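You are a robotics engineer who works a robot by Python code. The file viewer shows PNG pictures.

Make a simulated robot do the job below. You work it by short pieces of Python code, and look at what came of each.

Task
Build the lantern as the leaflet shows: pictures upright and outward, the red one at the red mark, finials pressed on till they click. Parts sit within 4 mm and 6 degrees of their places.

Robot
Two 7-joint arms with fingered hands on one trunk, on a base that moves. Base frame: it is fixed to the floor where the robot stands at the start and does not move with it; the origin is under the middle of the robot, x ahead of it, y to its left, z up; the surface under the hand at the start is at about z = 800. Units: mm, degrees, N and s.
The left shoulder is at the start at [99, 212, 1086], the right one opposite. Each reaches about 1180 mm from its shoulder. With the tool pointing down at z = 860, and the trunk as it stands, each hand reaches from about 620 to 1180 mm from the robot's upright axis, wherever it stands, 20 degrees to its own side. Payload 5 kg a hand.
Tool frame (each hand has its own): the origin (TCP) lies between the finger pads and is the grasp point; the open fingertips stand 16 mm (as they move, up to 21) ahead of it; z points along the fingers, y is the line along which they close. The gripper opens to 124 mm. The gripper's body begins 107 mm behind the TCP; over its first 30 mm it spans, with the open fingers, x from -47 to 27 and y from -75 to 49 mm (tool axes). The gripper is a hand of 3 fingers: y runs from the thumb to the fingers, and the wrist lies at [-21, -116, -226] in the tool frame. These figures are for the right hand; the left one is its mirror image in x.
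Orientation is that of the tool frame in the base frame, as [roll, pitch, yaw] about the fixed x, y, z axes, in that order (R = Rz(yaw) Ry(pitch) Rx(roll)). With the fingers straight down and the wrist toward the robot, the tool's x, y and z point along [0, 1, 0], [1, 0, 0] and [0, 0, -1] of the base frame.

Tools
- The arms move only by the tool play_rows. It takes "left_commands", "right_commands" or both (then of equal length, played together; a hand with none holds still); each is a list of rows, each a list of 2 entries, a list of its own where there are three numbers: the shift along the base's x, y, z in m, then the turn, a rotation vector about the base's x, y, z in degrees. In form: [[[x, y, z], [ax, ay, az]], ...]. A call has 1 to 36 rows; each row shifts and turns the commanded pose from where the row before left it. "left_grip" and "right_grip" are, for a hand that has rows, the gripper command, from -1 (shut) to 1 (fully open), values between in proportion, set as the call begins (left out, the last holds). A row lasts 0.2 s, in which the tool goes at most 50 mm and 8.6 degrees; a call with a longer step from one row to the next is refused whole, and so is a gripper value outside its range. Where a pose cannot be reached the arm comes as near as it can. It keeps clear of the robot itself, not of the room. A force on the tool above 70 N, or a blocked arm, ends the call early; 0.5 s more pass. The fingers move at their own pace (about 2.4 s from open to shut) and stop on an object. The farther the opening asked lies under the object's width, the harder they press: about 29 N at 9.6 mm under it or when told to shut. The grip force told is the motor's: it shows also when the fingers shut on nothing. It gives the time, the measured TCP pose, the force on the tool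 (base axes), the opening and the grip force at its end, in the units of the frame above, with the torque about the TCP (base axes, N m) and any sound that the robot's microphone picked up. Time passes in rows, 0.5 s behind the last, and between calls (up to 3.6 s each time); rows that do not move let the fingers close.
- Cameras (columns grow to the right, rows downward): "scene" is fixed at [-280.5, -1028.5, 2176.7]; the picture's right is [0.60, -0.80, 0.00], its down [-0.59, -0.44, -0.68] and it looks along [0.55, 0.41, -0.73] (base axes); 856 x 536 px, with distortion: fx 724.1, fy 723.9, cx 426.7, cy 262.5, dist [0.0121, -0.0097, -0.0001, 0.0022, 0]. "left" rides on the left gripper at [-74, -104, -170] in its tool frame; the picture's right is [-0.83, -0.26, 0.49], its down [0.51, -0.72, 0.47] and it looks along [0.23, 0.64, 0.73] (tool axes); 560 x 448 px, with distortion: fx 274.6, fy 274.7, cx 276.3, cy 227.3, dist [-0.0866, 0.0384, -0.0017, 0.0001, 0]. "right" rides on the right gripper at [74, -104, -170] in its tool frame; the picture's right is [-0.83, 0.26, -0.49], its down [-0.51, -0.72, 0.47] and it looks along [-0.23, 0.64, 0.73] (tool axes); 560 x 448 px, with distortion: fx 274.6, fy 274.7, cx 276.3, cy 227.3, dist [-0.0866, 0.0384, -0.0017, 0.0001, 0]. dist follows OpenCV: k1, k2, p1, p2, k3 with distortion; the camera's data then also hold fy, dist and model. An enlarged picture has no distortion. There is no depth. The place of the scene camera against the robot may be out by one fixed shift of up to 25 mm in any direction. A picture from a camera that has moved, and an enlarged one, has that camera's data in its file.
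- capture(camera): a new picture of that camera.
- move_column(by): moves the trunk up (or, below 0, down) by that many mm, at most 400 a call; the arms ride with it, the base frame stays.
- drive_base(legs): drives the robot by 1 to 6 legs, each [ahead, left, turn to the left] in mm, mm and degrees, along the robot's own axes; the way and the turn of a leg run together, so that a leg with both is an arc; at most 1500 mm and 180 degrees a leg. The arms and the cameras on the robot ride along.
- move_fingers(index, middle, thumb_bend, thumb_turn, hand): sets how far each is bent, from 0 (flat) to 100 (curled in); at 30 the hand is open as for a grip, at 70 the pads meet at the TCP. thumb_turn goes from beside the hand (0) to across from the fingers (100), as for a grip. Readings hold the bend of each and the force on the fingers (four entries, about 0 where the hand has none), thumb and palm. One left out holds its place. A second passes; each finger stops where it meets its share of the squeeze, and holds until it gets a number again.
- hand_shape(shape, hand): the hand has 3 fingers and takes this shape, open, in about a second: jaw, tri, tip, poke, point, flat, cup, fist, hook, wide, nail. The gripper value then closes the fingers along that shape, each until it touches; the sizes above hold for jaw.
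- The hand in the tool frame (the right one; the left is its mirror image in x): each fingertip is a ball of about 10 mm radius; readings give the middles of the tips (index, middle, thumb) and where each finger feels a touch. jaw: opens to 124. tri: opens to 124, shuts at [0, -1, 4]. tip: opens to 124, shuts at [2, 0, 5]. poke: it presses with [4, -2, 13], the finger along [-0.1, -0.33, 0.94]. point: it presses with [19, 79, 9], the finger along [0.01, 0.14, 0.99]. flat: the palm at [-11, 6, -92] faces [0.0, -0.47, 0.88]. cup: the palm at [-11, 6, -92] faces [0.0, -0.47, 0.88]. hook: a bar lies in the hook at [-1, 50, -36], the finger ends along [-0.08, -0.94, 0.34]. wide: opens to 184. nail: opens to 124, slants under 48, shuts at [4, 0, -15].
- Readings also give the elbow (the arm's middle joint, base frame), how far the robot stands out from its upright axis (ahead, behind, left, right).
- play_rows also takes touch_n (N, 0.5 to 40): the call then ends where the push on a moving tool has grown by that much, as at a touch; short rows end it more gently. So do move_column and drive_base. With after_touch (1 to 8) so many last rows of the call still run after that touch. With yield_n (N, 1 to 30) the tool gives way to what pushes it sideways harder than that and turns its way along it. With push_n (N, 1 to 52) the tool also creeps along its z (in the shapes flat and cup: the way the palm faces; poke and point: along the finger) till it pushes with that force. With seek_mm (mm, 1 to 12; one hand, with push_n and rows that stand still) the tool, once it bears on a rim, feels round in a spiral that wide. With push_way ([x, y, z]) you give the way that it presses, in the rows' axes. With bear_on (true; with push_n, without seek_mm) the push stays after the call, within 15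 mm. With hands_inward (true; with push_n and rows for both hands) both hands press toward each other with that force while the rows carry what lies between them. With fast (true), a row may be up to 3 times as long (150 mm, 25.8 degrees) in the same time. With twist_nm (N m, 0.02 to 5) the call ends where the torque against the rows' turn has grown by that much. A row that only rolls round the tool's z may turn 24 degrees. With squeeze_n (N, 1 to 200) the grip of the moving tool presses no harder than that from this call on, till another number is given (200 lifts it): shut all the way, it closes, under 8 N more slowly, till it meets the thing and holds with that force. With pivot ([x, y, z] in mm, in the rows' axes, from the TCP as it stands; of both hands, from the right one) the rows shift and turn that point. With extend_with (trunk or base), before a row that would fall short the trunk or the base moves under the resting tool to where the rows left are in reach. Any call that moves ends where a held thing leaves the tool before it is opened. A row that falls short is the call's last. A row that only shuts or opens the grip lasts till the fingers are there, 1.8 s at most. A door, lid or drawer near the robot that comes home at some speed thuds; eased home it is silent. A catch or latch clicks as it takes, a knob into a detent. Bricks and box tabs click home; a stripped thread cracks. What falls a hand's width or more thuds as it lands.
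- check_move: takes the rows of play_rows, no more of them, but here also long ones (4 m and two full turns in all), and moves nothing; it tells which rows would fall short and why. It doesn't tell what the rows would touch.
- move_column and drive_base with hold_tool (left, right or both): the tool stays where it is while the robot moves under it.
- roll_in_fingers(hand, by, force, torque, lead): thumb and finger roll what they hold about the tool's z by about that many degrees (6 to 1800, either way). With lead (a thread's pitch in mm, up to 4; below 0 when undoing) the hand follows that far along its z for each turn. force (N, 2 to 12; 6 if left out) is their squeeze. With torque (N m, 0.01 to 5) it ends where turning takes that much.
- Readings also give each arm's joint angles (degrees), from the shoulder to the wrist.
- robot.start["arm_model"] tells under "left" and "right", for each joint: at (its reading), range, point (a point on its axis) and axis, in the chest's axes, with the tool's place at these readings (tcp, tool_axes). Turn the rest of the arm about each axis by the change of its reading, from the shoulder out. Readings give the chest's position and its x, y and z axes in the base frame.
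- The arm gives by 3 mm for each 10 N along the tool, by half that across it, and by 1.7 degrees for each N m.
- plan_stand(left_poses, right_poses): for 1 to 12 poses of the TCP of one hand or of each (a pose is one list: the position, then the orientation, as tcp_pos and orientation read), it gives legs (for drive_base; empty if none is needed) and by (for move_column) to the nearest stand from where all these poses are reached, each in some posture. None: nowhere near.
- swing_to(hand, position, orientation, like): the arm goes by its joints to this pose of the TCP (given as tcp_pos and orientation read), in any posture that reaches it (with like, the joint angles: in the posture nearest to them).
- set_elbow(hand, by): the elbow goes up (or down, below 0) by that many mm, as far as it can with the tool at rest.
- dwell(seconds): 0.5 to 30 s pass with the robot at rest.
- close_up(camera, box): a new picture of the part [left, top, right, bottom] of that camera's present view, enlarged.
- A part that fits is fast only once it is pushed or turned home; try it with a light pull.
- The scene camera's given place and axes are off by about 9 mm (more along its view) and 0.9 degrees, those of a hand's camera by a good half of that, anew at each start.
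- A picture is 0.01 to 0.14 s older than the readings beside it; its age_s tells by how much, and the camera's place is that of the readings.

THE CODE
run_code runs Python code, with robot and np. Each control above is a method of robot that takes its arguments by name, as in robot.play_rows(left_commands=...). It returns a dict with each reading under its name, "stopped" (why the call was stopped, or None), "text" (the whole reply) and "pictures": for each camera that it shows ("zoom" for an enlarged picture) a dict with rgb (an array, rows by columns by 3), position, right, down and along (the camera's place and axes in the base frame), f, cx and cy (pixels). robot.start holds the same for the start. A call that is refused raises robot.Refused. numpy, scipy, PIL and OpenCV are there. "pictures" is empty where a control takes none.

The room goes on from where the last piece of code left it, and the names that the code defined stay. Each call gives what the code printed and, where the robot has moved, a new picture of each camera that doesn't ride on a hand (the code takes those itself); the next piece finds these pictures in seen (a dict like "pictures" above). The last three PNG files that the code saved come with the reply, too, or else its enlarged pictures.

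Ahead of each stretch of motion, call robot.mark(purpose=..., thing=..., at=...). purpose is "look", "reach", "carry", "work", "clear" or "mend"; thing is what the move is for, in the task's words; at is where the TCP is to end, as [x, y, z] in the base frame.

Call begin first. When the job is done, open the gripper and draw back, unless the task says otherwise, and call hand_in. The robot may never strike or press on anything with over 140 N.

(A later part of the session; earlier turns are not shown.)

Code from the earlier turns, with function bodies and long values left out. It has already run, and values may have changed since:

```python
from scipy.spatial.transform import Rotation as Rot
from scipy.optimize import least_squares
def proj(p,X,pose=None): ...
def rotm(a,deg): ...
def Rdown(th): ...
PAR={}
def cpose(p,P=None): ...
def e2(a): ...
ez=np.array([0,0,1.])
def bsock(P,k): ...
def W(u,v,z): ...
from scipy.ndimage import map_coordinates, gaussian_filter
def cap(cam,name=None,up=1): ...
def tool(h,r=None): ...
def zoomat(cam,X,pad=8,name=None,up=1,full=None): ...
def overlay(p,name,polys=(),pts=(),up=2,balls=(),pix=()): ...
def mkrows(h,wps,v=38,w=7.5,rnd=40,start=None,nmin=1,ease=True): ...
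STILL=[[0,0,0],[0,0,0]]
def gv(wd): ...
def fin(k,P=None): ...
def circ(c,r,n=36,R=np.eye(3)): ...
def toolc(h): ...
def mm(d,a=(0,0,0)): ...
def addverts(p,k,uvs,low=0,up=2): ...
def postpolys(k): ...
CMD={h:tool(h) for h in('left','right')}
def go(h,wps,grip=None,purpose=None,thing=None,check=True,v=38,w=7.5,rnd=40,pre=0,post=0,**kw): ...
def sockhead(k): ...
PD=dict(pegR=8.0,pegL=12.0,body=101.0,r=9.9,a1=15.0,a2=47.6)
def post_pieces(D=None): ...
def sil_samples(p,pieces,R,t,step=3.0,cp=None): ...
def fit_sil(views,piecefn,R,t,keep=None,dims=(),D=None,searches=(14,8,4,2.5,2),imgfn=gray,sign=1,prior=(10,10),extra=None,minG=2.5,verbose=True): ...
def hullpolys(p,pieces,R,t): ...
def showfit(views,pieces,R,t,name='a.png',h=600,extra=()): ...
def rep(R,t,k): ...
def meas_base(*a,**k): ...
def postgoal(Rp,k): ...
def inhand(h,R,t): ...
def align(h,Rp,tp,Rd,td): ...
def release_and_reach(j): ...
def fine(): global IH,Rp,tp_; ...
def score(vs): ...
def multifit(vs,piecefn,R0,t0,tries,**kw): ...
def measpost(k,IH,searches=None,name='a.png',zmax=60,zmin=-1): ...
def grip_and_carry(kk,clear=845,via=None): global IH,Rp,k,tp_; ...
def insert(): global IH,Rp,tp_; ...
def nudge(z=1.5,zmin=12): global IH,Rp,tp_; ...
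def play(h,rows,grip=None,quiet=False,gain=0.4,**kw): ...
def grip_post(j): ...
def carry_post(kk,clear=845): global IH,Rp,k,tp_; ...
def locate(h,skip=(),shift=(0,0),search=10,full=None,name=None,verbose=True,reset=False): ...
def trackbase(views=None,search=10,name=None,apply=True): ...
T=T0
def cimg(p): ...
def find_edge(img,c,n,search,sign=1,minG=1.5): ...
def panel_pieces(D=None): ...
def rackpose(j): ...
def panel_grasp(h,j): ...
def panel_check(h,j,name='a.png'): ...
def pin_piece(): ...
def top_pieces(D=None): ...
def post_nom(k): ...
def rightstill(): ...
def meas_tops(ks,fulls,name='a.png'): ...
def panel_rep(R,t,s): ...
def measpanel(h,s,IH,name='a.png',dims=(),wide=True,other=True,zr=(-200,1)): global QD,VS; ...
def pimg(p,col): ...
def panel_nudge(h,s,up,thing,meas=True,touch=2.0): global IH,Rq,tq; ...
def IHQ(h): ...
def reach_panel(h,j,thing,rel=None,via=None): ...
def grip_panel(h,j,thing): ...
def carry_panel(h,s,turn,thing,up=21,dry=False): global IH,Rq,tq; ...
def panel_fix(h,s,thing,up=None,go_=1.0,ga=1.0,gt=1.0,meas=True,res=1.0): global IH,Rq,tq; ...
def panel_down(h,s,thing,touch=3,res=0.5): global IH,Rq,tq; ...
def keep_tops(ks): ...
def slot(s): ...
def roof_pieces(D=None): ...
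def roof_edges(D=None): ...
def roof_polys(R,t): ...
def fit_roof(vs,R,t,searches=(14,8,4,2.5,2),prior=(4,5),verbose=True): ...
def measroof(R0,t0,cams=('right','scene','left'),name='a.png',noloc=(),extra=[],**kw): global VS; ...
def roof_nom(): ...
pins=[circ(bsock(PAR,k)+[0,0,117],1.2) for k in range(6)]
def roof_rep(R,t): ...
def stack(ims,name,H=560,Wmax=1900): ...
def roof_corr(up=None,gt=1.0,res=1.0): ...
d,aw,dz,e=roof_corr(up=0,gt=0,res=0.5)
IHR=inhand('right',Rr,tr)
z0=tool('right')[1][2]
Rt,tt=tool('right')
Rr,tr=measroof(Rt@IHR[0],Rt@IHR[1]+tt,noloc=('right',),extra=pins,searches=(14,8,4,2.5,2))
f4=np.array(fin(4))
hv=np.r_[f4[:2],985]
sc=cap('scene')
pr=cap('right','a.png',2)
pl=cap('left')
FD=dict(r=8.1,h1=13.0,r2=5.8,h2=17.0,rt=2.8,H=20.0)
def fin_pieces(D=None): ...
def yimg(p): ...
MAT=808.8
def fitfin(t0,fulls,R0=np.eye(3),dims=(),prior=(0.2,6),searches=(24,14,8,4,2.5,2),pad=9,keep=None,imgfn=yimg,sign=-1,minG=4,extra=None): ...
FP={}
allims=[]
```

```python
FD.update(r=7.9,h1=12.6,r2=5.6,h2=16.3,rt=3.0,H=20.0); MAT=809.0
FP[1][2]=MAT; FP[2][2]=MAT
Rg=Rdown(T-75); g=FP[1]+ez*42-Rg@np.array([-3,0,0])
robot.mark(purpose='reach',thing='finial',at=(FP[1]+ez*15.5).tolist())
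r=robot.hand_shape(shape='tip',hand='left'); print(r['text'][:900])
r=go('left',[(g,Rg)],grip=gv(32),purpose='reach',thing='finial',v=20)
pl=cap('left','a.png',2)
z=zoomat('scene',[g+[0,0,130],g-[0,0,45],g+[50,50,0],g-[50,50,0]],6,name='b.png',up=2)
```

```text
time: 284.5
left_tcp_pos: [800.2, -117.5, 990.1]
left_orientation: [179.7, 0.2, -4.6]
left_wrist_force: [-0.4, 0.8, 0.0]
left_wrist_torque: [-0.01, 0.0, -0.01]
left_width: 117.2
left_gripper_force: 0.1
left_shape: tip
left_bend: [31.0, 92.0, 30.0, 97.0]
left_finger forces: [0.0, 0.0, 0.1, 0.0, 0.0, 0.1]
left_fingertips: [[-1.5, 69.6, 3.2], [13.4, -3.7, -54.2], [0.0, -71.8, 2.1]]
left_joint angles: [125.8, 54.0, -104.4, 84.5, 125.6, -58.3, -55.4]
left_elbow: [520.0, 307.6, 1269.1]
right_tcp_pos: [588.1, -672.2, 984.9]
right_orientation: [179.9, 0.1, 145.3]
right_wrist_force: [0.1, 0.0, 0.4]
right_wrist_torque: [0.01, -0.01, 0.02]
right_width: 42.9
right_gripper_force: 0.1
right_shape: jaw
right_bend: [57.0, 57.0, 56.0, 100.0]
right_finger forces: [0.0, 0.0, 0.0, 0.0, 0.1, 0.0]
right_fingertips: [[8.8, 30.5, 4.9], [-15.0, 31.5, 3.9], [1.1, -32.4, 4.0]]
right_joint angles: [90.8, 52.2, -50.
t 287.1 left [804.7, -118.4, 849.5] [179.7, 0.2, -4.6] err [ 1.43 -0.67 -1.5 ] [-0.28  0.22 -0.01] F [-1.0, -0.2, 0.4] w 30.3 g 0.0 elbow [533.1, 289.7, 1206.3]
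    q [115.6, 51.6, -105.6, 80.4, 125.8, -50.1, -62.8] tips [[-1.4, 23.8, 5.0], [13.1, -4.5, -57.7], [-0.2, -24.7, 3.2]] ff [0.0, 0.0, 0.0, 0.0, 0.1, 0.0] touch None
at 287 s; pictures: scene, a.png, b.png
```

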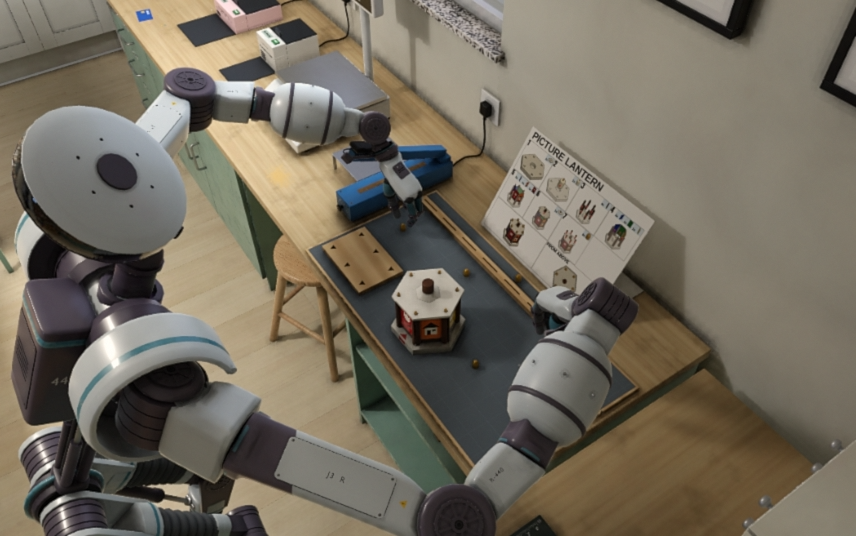

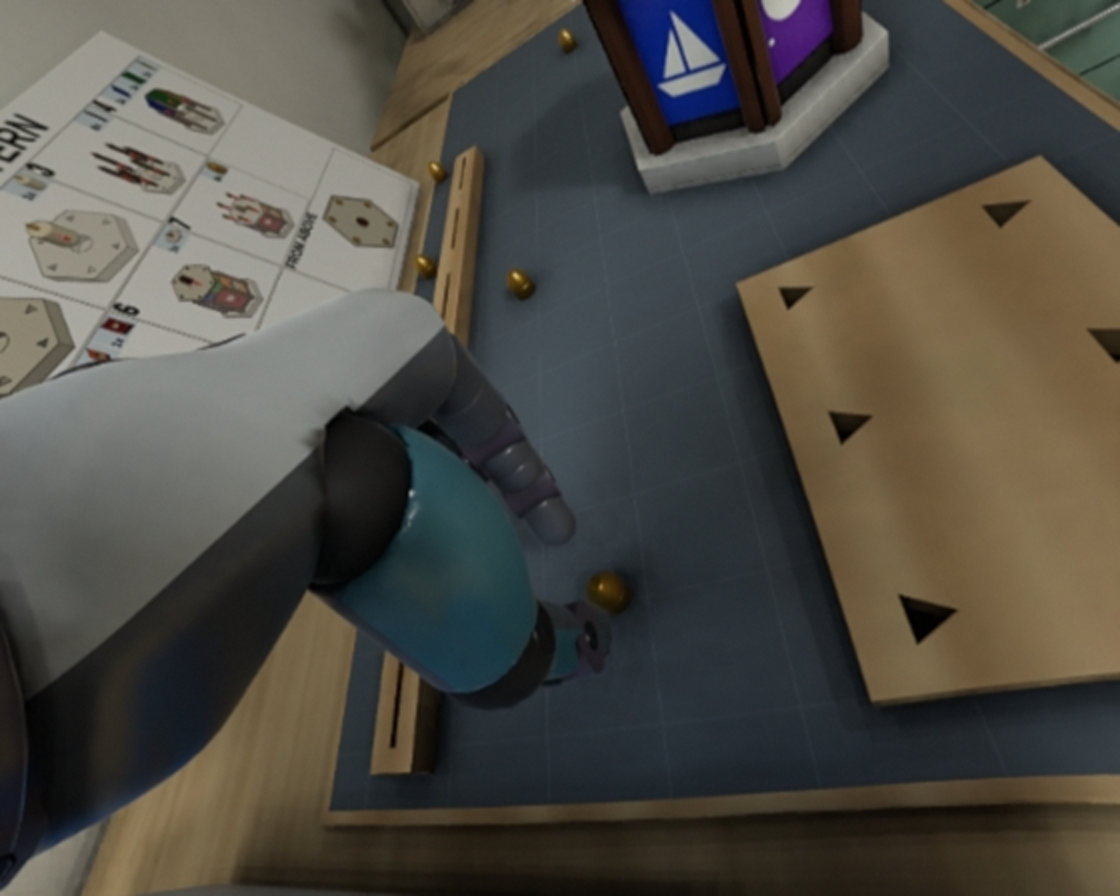

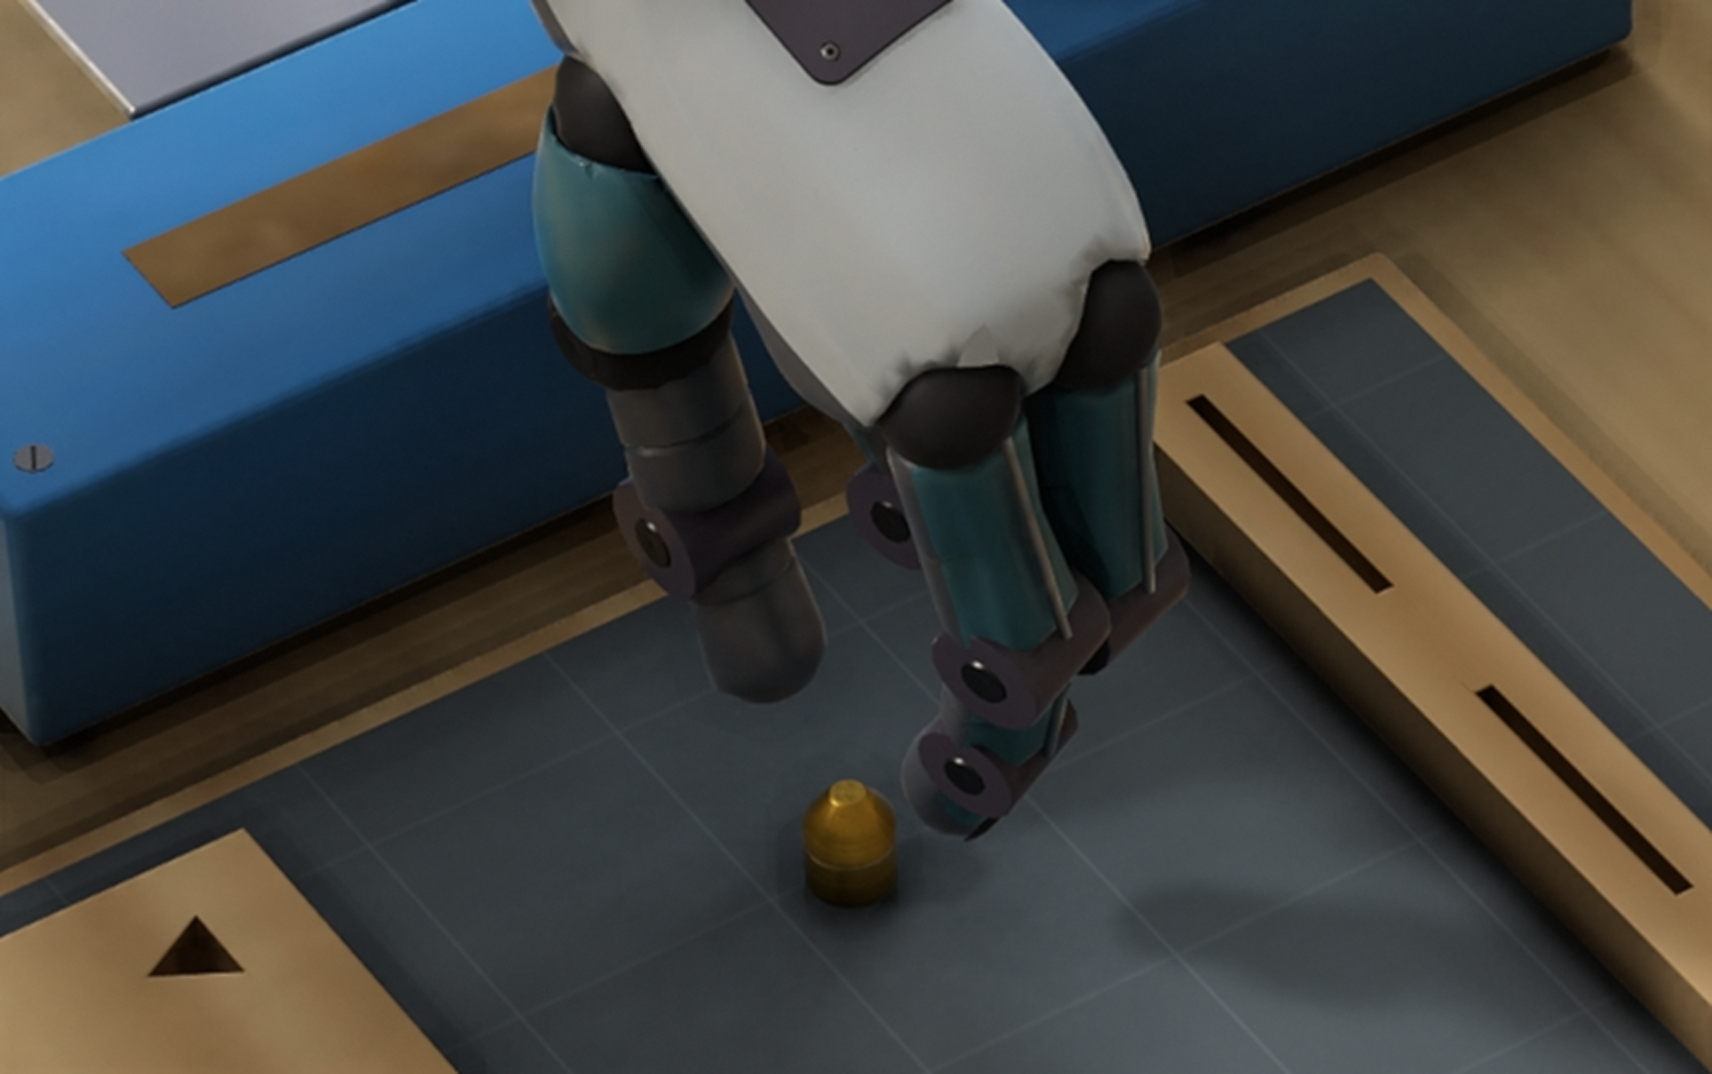

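```python
def PINCH(h): return np.array([-1.0 if h=='left' else 1.0,-0.5,0])
def fin_check(h,k,name='a.png',cams=None):
    f=cap(h); locate(h,full=f,search=8,verbose=False); fs=[f]+[cap(c) for c in (cams or [])]
    R,t,D,ims=fitfin(FP[k],fs,prior=(0.1,3),searches=(20,12,8,4,2.5,2),extra=lambda R,t:np.array([(t[2]-MAT)/0.05]))
    Rc,tc=toolc(h); e=Rc.T@(t-tc); print('finial',t,'off map',t-FP[k],'foot in tool',e); stack(ims,name); return t,e
t,e=fin_check('left',1,cams=['scene'])
```

```text
fit [('left', 128, 89, 0.52), ('scene', 49, 30, 0.51)] {}
finial [ 800.5  -118.37  809.  ] off map [ 0.22 -0.88  0.  ] foot in tool [-3.11  0.32 40.53]
at 287 s; pictures: a.png
```

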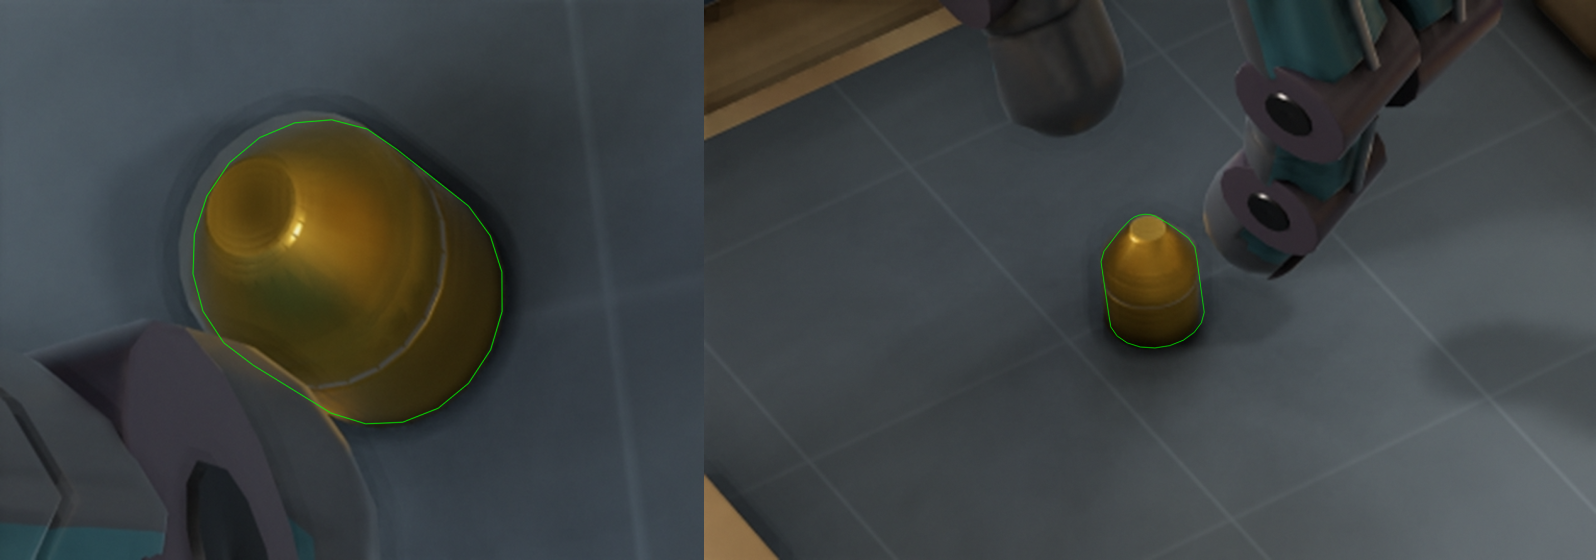

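```python
def fit_fin(vs,R,t,ptilt=5,pt=(5,5,5),searches=(20,12,8,4,2.5,2),imgfn=cimg,sign=-1,minG=3,keep=None,verbose=True,extra=None):
    t00=t.copy(); a00=R[:,2].copy(); pcs=fin_pieces(); pt=np.array(pt,float)
    for sr in searches:
        data=[]
        for p in vs:
            cp=cpose(p); img=(imgfn if sr<=4 else yimg)(p); X=[];N=[];E=[]
            for i,a,b,s,n in sil_samples(p,pcs,R,t,cp=cp,step=4):
                x=pcs[i][a]*(1-s)+pcs[i][b]*s
                if keep and not keep(x,p,R@x+t): continue
                e=find_edge(img,proj(p,R@x+t,cp),n,sr,sign,minG if sr<=4 else 4)
                if e: X.append(x);N.append(n);E.append(e[0])
            if X: data.append((p,cp,np.array(X),np.array(N),np.array(E)))
        unp=lambda x:(Rot.from_rotvec(np.radians([x[0],x[1],0])).as_matrix()@R,t+x[2:5])
        c=max(1.0,sr/3)
        def raw(x):
            R1,t1=unp(x); return [((proj(p,X@R1.T+t1,cp)-E)*N).sum(1) for p,cp,X,N,E in data]
        def f(x):
            R1,t1=unp(x); r=np.concatenate(raw(x)); r=np.sign(r)*c*np.sqrt(np.log1p((r/c)**2))/3
            return np.r_[r,np.degrees(R1[:2,2]-a00[:2])/ptilt,(t1-t00)/pt,extra(R1,t1) if extra else []]
        s=least_squares(f,np.zeros(5),max_nfev=30); rr=raw(s.x); R,t=unp(s.x)
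    info=[]
    for (p,cp,X,N,E),r in zip(data,rr):
        m=np.abs(r)<1.5; p['_e']=E[m]; info.append((p['cam'],len(r),int(m.sum())))
    if verbose: print('fin fit',info)
    return R,t
def finviews(R,t,fs,pad=9,more=[]): return [zoomat(f['cam'],np.vstack([fin_pieces()[0]@R.T+t]+more),pad,full=f) for f in fs]
def finshow(vs,R,t,name='a.png',extra=[]): stack([overlay(p,None,hullpolys(p,fin_pieces(),R,t)+extra) for p in vs],name)
def fin_check(h,k,name='a.png',cams=('scene',)):
    f=cap(h); locate(h,full=f,search=8,verbose=False); fs=[f]+[cap(c) for c in cams]
    vs=finviews(np.eye(3),FP[k],fs); R,t=fit_fin(vs,np.eye(3),FP[k],ptilt=0.02,pt=(2,2,0.1)); finshow(vs,R,t,name)
    Rc,tc=toolc(h); e=Rc.T@(t-tc); print('finial',t,'off map',t-FP[k],'foot in tool',e); return t,e
t,e=fin_check('left',1)
Rt,tt=tool('left'); d=Rt@(e-PINCH('left')-[0,0,15.3])+(tt-CMD['left'][1]); print(d)
robot.mark(purpose='reach',thing='finial',at=(tt+d).tolist())
r=play('left',[mm([d[0],d[1],-5])]+[mm([0,0,(d[2]+5)/5])]*5,touch_n=3)
t,e=fin_check('left',1,'b.png')
```

```text
fin fit [('left', 59, 55), ('scene', 47, 42)]
finial [ 800.14 -117.69  808.99] off map [-0.14 -0.2  -0.01] foot in tool [-3.52 -0.3  40.53]
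[ -1.77  -0.52 -26.12]
t 288.7 left [802.4, -117.1, 825.9] [179.7, 0.2, -4.6] err [0.32 1.42 1.62] [-0.17  0.13 -0.01] F [0.2, 0.3, 1.6] w 32.5 g 0.1 elbow [530.4, 292.5, 1191.9]
    q [113.1, 51.3, -104.9, 79.7, 125.4, -49.0, -63.9] tips [[-0.3, 25.8, 5.1], [13.1, -4.5, -57.7], [0.1, -26.2, 2.7]] ff [1.3, 0.0, 0.0, 0.0, 0.2, 0.1] touch [[-4.9, 28.0, 17.9], None, None]
fin fit [('left', 99, 90), ('scene', 31, 29)]
finial [ 800.42 -117.77  809.02] off map [ 0.14 -0.28  0.02] foot in tool [-1.44  0.55 17.17]
at 289 s; pictures: scene, a.png, b.png
```

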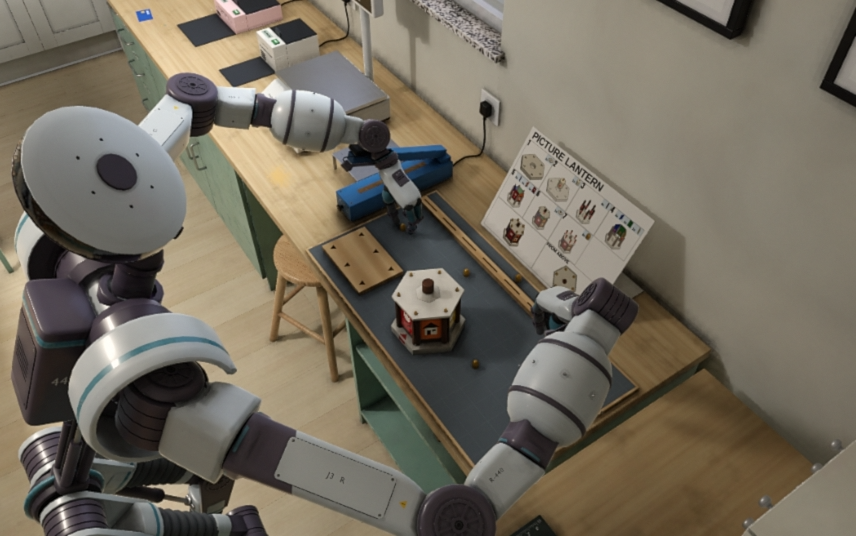

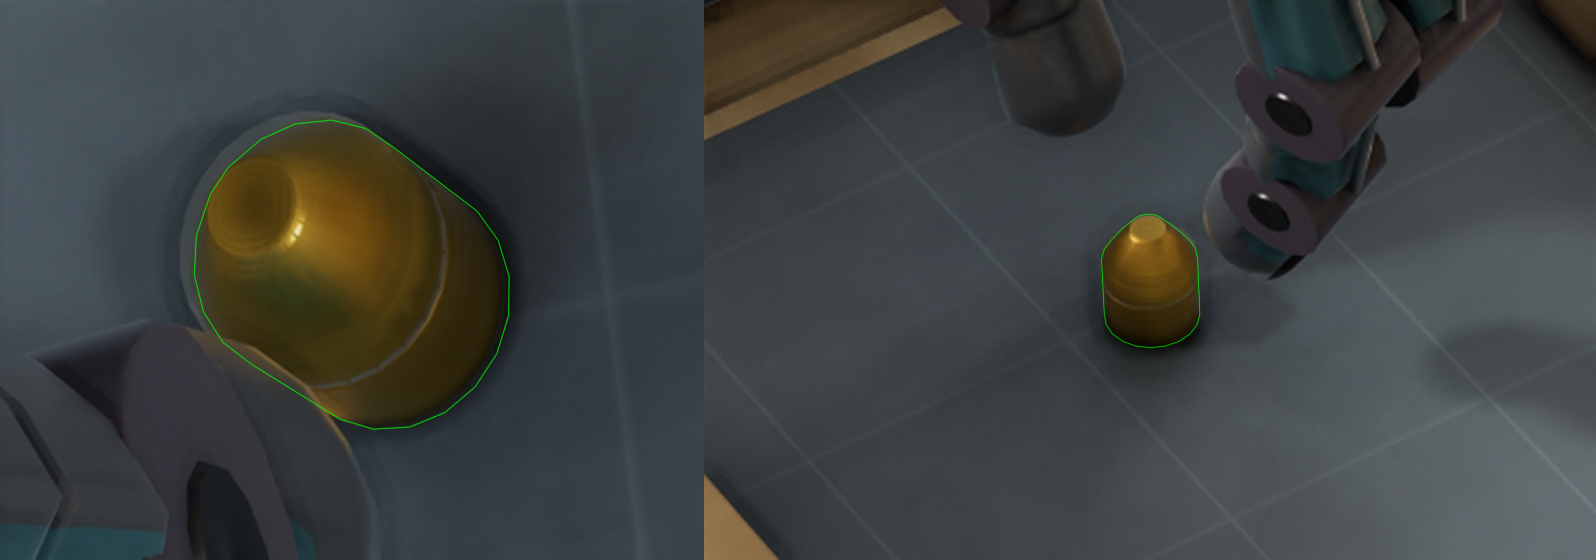

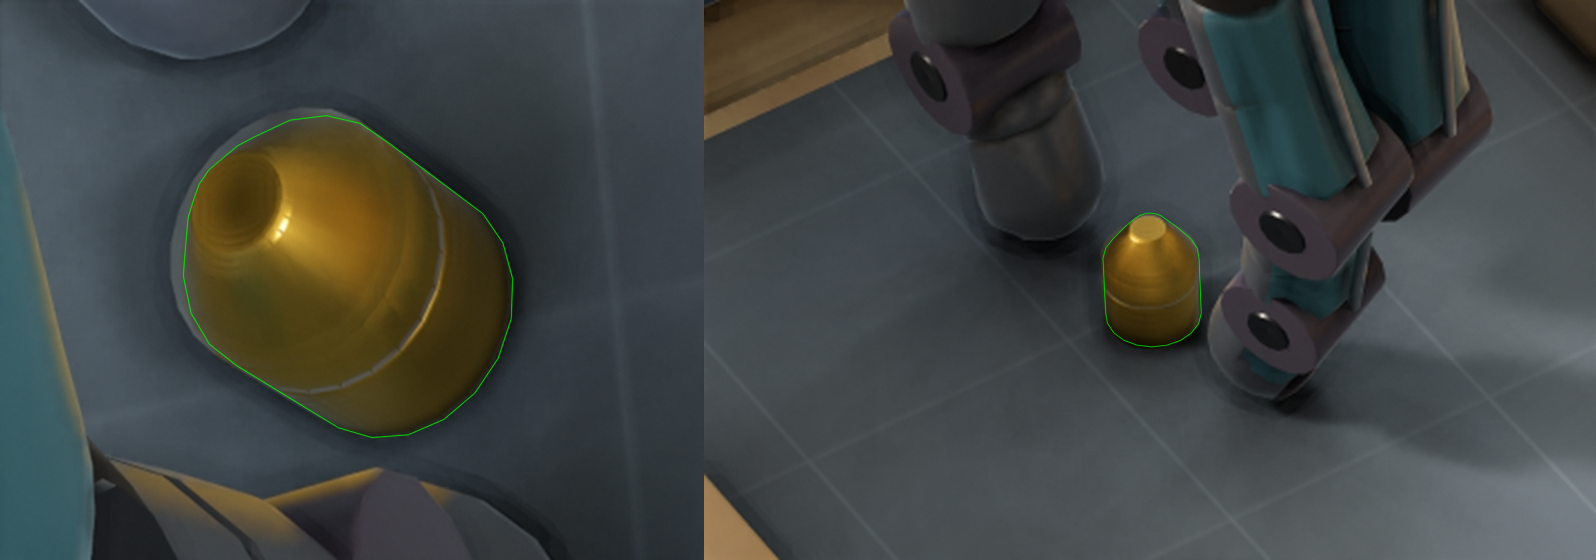

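```python
def Rfin(hd,tilt=5): return Rdown(hd)@Rot.from_euler('x',-tilt,degrees=True).as_matrix()
PC=lambda h: np.array([-0.9 if h=='left' else 0.9,-0.4,4.0])   # pinch centre in tool
Rg=Rfin(T-75); print(Rg[:,1]); Rc,tc=toolc('left')
g=t+ez*11.4-Rg@PC('left'); g=g+(tool('left')[1]-tc); print(g,CMD['left'][1])
aw=np.degrees(Rot.from_matrix(Rg@CMD['left'][0].T).as_rotvec()); d=g-CMD['left'][1]
robot.mark(purpose='reach',thing='finial',at=g.tolist())
r=play('left',[mm(d/2,aw/2)]*2,touch_n=4)
t,e=fin_check('left',1,'a.png')
Rc,tc=toolc('left'); print('tips over mat',[(Rc@np.array(x)+tc)[2]-MAT for x in r['left_fingertips']], 'pinch-axis',Rc.T@((t+ez*11.4)-tc)-PC('left'))
```

```text
[-0.08 -0.99  0.09]
[ 801.73 -117.75  824.16] [ 802.21 -117.95  824.93]
t 289.7 left [802.1, -117.8, 825.8] [178.2, -0.3, -4.7] err [ 0.37 -0.05  1.64] [ 3.17 -0.56 -0.11] F [0.9, 0.3, 2.4] w 32.8 g 0.0 elbow [528.1, 292.4, 1190.1]
    q [111.7, 51.7, -103.9, 79.4, 126.8, -48.4, -65.9] tips [[-0.3, 25.8, 5.1], [13.1, -4.5, -57.7], [0.5, -26.1, 3.0]] ff [0.1, 0.0, 0.1, 0.0, 2.3, 0.0] touch [None, None, [-3.8, -31.0, 15.8]]
    STOP stopped in row 2 (left hand): the force on the tool changed by as much as was asked; the commanded pose now lies on the row's line, as far along as the tool got {}
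fin fit [('left', 78, 73), ('scene', 37, 27)]
finial [ 800.27 -117.85  809.02] off map [-0.01 -0.36  0.02] foot in tool [-1.66 -0.62 17.08]
tips over mat [np.float64(12.847306837604492), np.float64(74.70121138993898), np.float64(13.27975946965023)] pinch-axis [-0.71  0.15  1.69]
at 290 s; pictures: scene, a.png
```

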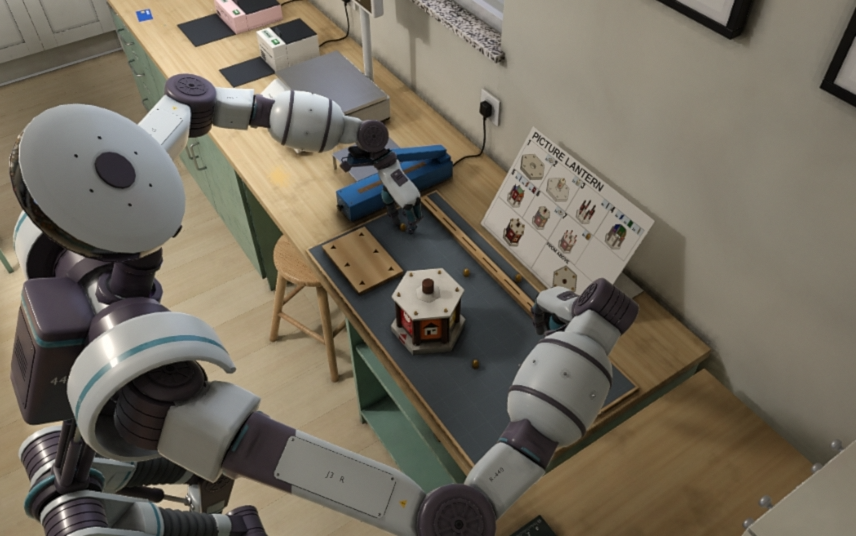

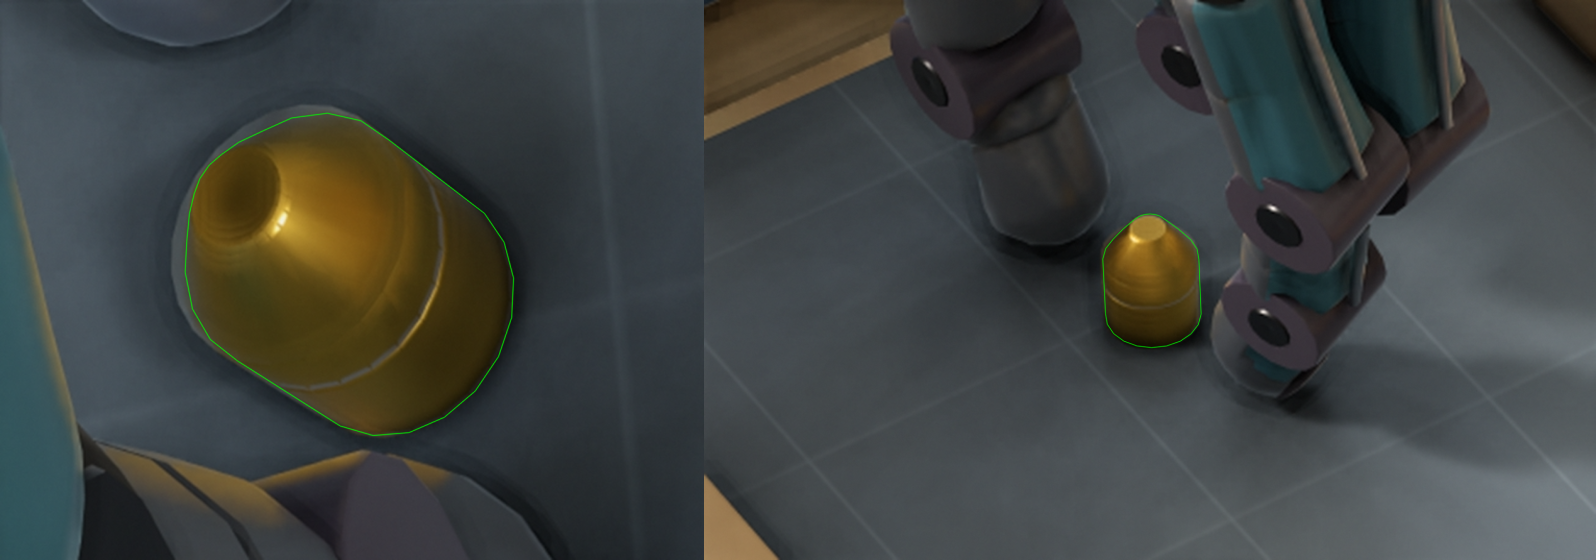

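```python
CMD['left']=(tool('left')[0],tool('left')[1]-ez*0.7)
robot.mark(purpose='reach',thing='finial',at=tool('left')[1].tolist())
r=play('left',[STILL]*5,grip=-1,squeeze_n=10)
f=cap('left'); locate('left',full=f,search=8,verbose=False)
vs=finviews(np.eye(3),t,[f,cap('scene')],pad=14); Rf,tf=fit_fin(vs,np.eye(3),t,ptilt=3,pt=(2,2,0.5)); finshow(vs,Rf,tf)
print(tf,np.degrees(Rf[:2,2])); IHF=inhand('left',Rf,tf); print(IHF[1],np.degrees(IHF[0][:2,2]))
```

```text
t 292.0 left [801.7, -117.0, 825.8] [177.7, 0.0, -4.8] err [-0.4  0.8  0.7] [-0.47  0.34 -0.1 ] F [0.07, 1.88, 3.93] w 9.5 g 10.3 elbow [527.8, 292.9, 1190.3]
    q [111.3, 51.8, -103.5, 79.2, 127.3, -48.5, -66.6] tips [[-2.7, 11.1, 4.8], [12.3, -5.2, -68.4], [0.0, -18.1, 3.1]] ff [9.8, 0.1, 0.0, 0.0, 12.1, 0.1] touch [[-3.1, 5.2, 5.0], None, [-2.2, -13.4, 7.0]]
fin fit [('left', 61, 55), ('scene', 20, 17)]
[ 799.78 -114.89  808.79] [-0.12 -0.74]
[-1.65 -3.1  17.24] [-0.11  3.1 ]
at 292 s; pictures: scene, a.png
```

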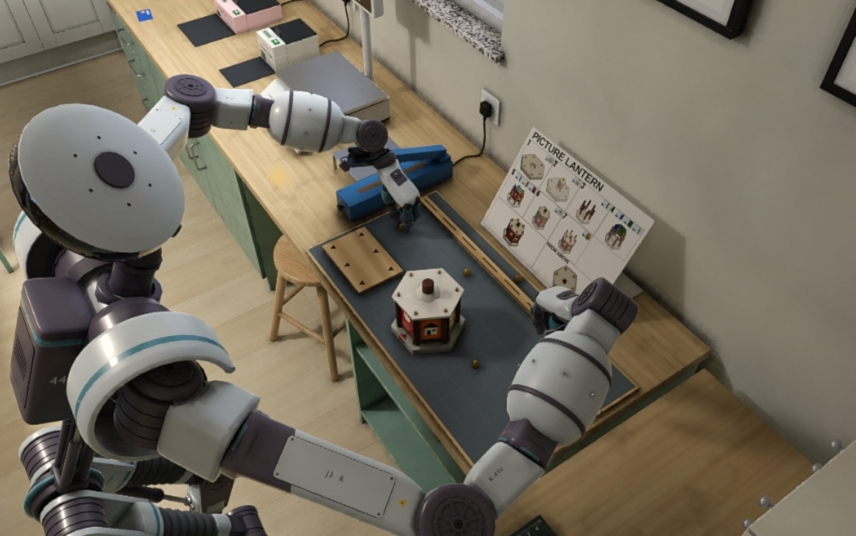

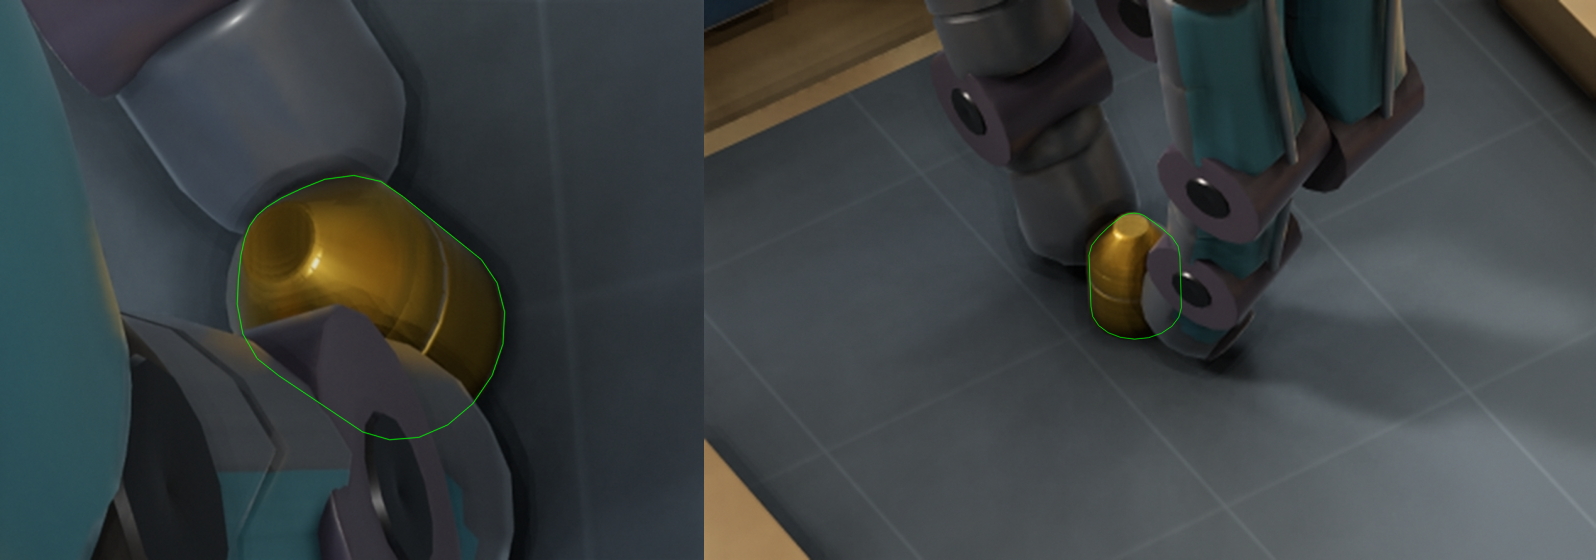

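```python
def pin(k): return bsock(PAR,k)+ez*(PD['body']+16)+PINOFF.get(k,0)
PINOFF={}
def pin_polys(k):
    t=pin(k); return [circ(t,1.2),circ(t-ez*5,3.4),circ(t-ez*10,3.4)]
def carry_fin(h,k,turn,up=9,via=None):
    R0,p0=CMD[h]; Rg=rotm(ez,turn)@R0; g=pin(k)+ez*up-Rg@IHF[1]
    L=np.linalg.norm((g-p0)[:2]); c=np.array(PAR['base'][:2])
    # the last point of the way that is still 135 mm from the lantern's middle
    ss=np.linspace(0,1,101); dd=np.linalg.norm(p0[:2]+ss[:,None]*(g-p0)[:2]-c,axis=1); s=ss[np.argmax(dd<135)]
    m=p0+(g-p0)*s; m[2]=g[2]+12; m2=p0+(g-p0)*max(s+0.05,1-20/L); m2[2]=g[2]+12
    wps=[(p0+[0,0,45],None),(m,rotm(ez,turn*0.75)@R0)]+(via or [])+[(m2,Rg),(g,None)]
    rows=mkrows(h,wps,34,7.5,22,start=CMD[h])
    c=robot.check_move(**{h+'_commands':rows[:35]+[mm([0,0,-up-16])]})
    assert 'every row is in reach' in c['text'],c['text']
    return go(h,wps,purpose='carry',thing='finial',v=34,w=7.5,rnd=22)
def measfin(h,k,name='a.png',ptilt=4,cams=None,searches=(20,12,8,4,2.5,2),pt=(3,3,1.5)):
    global Rf,tf,IHF,VS
    o='right' if h=='left' else 'left'; fs=[]
    for c in (cams or (h,o,'scene')):
        f=cap(c)
        if c!='scene': locate(c,full=f,search=8,verbose=False)
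        fs.append(f)
    Rc,tc=toolc(h); R0=Rc@IHF[0]; t0=Rc@IHF[1]+tc
    vs=finviews(R0,t0,fs,pad=5,more=[pin(k)[None]-ez*11])
    Rf,tf=fit_fin(vs,R0,t0,ptilt=ptilt,pt=pt,searches=searches); finshow(vs,Rf,tf,name,pin_polys(k)); VS=vs
    IHF=inhand(h,Rf,tf); print('foot - pin tip',tf-pin(k),'lean',np.degrees(Rf[:2,2]),'in hand',IHF[1],np.degrees(IHF[0][:2,2]))
r=carry_fin('left',2,0); measfin('left',2)
```

```text
t 295.5 left [530.9, -326.1, 972.0] [177.6, -0.2, -4.7] err [ 0.62 -0.61  0.12] [-0.59  0.15 -0.  ] F [0.5, 0.2, 0.3] w 9.5 g 4.5 elbow [550.0, 219.0, 1319.8]
    q [134.6, 42.0, -114.2, 118.6, 95.9, -33.5, -2.0] tips [[-3.7, 13.7, 6.0], [12.2, -3.8, -68.5], [0.0, -18.1, 3.1]] ff [4.4, 0.0, 0.1, 0.0, 4.4, 0.0] touch [[-1.6, 5.9, 5.1], None, [-1.9, -9.1, 4.8]]
fin fit [('left', 91, 87), ('right', 25, 21), ('scene', 42, 39)]
foot - pin tip [0.11 0.22 8.2 ] lean [-0.33 -2.26] in hand [-1.4  -3.69 18.06] [-0.03  4.65]
at 295 s; pictures: scene, a.png
```

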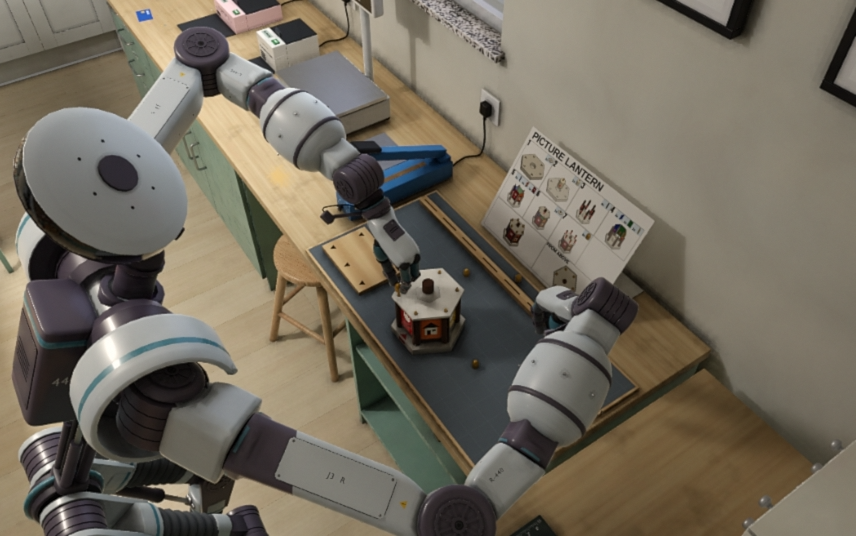

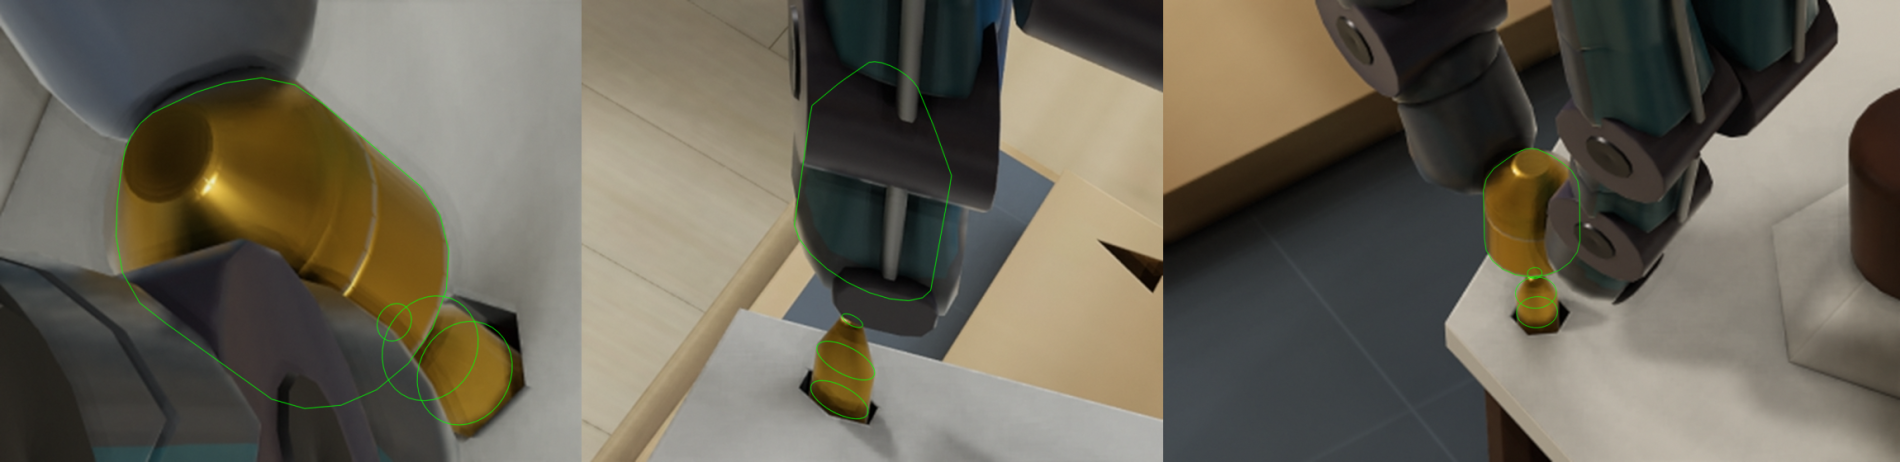

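```python
def fin_corr(h,k,gt=0.7,res=0.5):
    e=tf-pin(k); aw=np.cross(Rf[:,2],ez)*gt; dR=Rot.from_rotvec(aw).as_matrix(); Rc,tc=toolc(h)
    d=tf-e*[1,1,0]+dR@(tc-tf)-tc+res*(tool(h)[1]-CMD[h][1])*[1,1,0]
    return d,np.degrees(aw),e
def snd(r): print([ (k,v) for k,v in r.items() if 'sound' in k or 'heard' in k], [l for l in r['text'].split('\n') if 'sound' in l or 'click' in l])
d,aw,e=fin_corr('left',2,gt=0.3); print(d,aw)
z0=tool('left')[1][2]
robot.mark(purpose='carry',thing='finial',at=(tool('left')[1]+d-ez*(e[2]+10)).tolist())
r=play('left',[mm(d-ez*3,aw),mm([0,0,-3])]+[mm([0,0,-2])]*7,touch_n=4); snd(r)
print('down',z0-tool('left')[1][2]); measfin('left',2)
```

```text
[ 0.11 -0.19  0.03] [-0.68  0.1   0.  ]
t 298.1 left [529.1, -326.6, 953.2] [176.8, -0.1, -4.7] err [-1.53 -0.67  1.24] [-0.47  0.15 -0.  ] F [-0.2, 0.3, 0.9] w 9.4 g 7.6 elbow [554.9, 220.5, 1306.3]
    q [132.8, 42.1, -114.6, 118.6, 93.5, -32.0, -1.3] tips [[-2.9, 12.1, 5.0], [12.4, -3.4, -70.2], [0.1, -18.5, 3.3]] ff [6.8, 0.0, 0.1, 0.0, 7.1, 0.0] touch [[-3.2, 4.9, 5.0], None, [-1.2, -9.9, 4.8]]
    STOP stopped in row 9 (left hand): the force on the tool changed by as much as was asked; the commanded pose now lies on the row's line, as far along as the tool got {'heard': 'snap'}
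[('heard', 'snap')] []
down 18.799999999999955
fin fit [('left', 93, 88), ('right', 36, 30), ('scene', 46, 39)]
foot - pin tip [-1.21 -0.6  -9.51] lean [-0.89 -0.45] in hand [-1.11 -3.31 16.65] [-0.8   3.64]
at 298 s; pictures: scene, a.png
```

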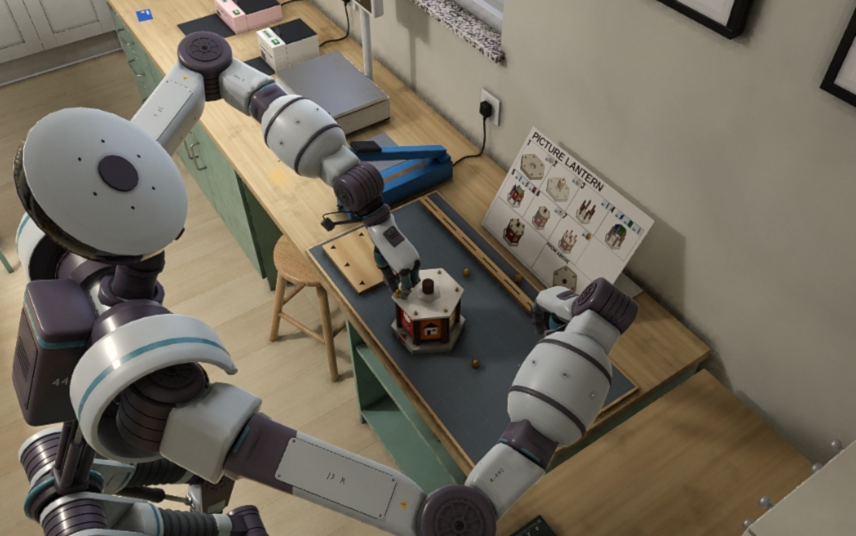

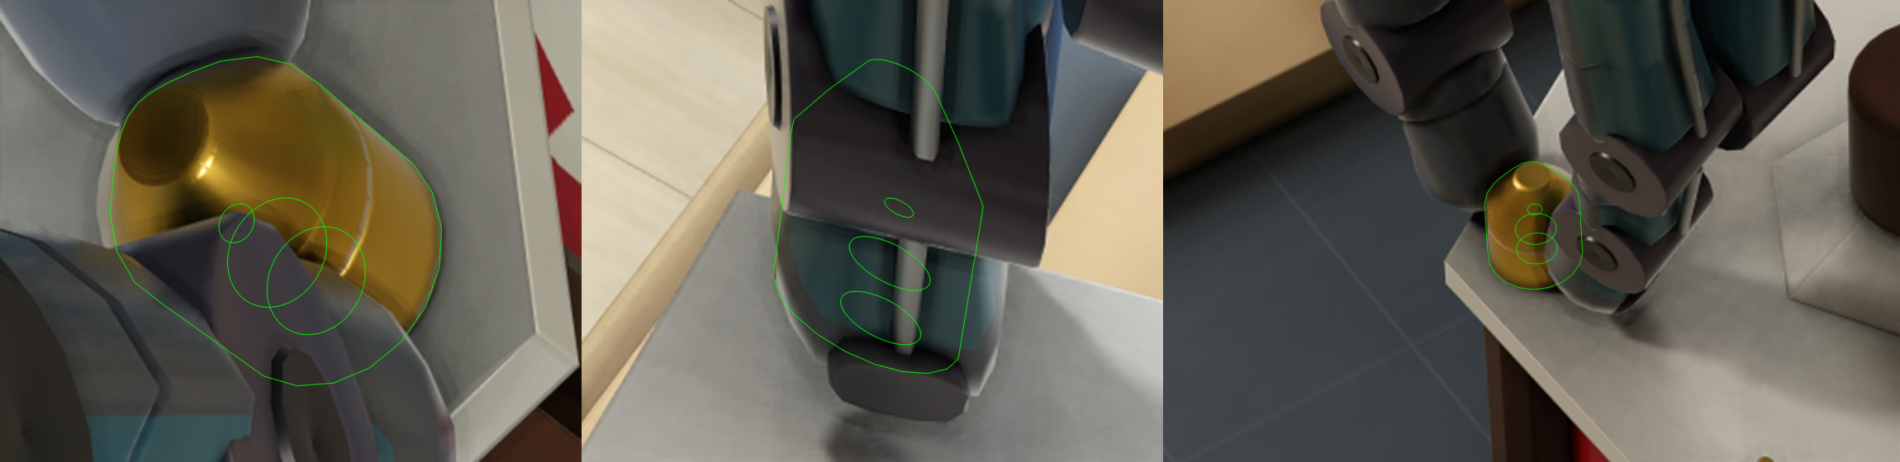

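```python
def pullviews(k,cams): 
    X=np.array([pin(k)+[x,y,z] for x in(-18,18) for y in(-18,18) for z in(-28,10)])
    return [zoomat(c,X,2) for c in cams]
def fin_pull(h,k,lift=2.5):
    o='right' if h=='left' else 'left'
    A=pullviews(k,('scene',o)); z0=tool(h)[1][2]
    robot.mark(purpose='work',thing='finial',at=(tool(h)[1]+ez*lift).tolist())
    dz=lift+max(0,z0-CMD[h][1][2])*0.5
    r=play(h,[mm([0,0,dz/2])]*2+[STILL]*2,touch_n=2.5); snd(r); print('rose',tool(h)[1][2]-z0)
    B=pullviews(k,('scene',o))
    stack([A[0]['rgb'],B[0]['rgb']],'a.png'); stack([A[1]['rgb'],B[1]['rgb']],'b.png')
    return A,B
A,B=fin_pull('left',2)
```

```text
t 299.1 left [529.0, -326.3, 955.2] [176.8, -0.1, -4.7] err [-1.02 -0.1  -0.5 ] [-0.47  0.15 -0.  ] F [0.17, 0.08, -1.57] w 10.6 g 4.3 elbow [555.5, 224.0, 1308.5]
    q [132.9, 42.2, -114.4, 118.6, 93.7, -32.2, -1.4] tips [[-2.9, 12.1, 5.0], [12.1, -3.4, -67.7], [0.0, -19.2, 3.8]] ff [4.1, 0.0, 0.0, 0.0, 4.2, 0.0] touch [[-4.2, 6.0, 4.9], None, [-1.9, -10.2, 4.3]]
[] []
rose 2.0
at 299 s; pictures: scene, a.png, b.png
```

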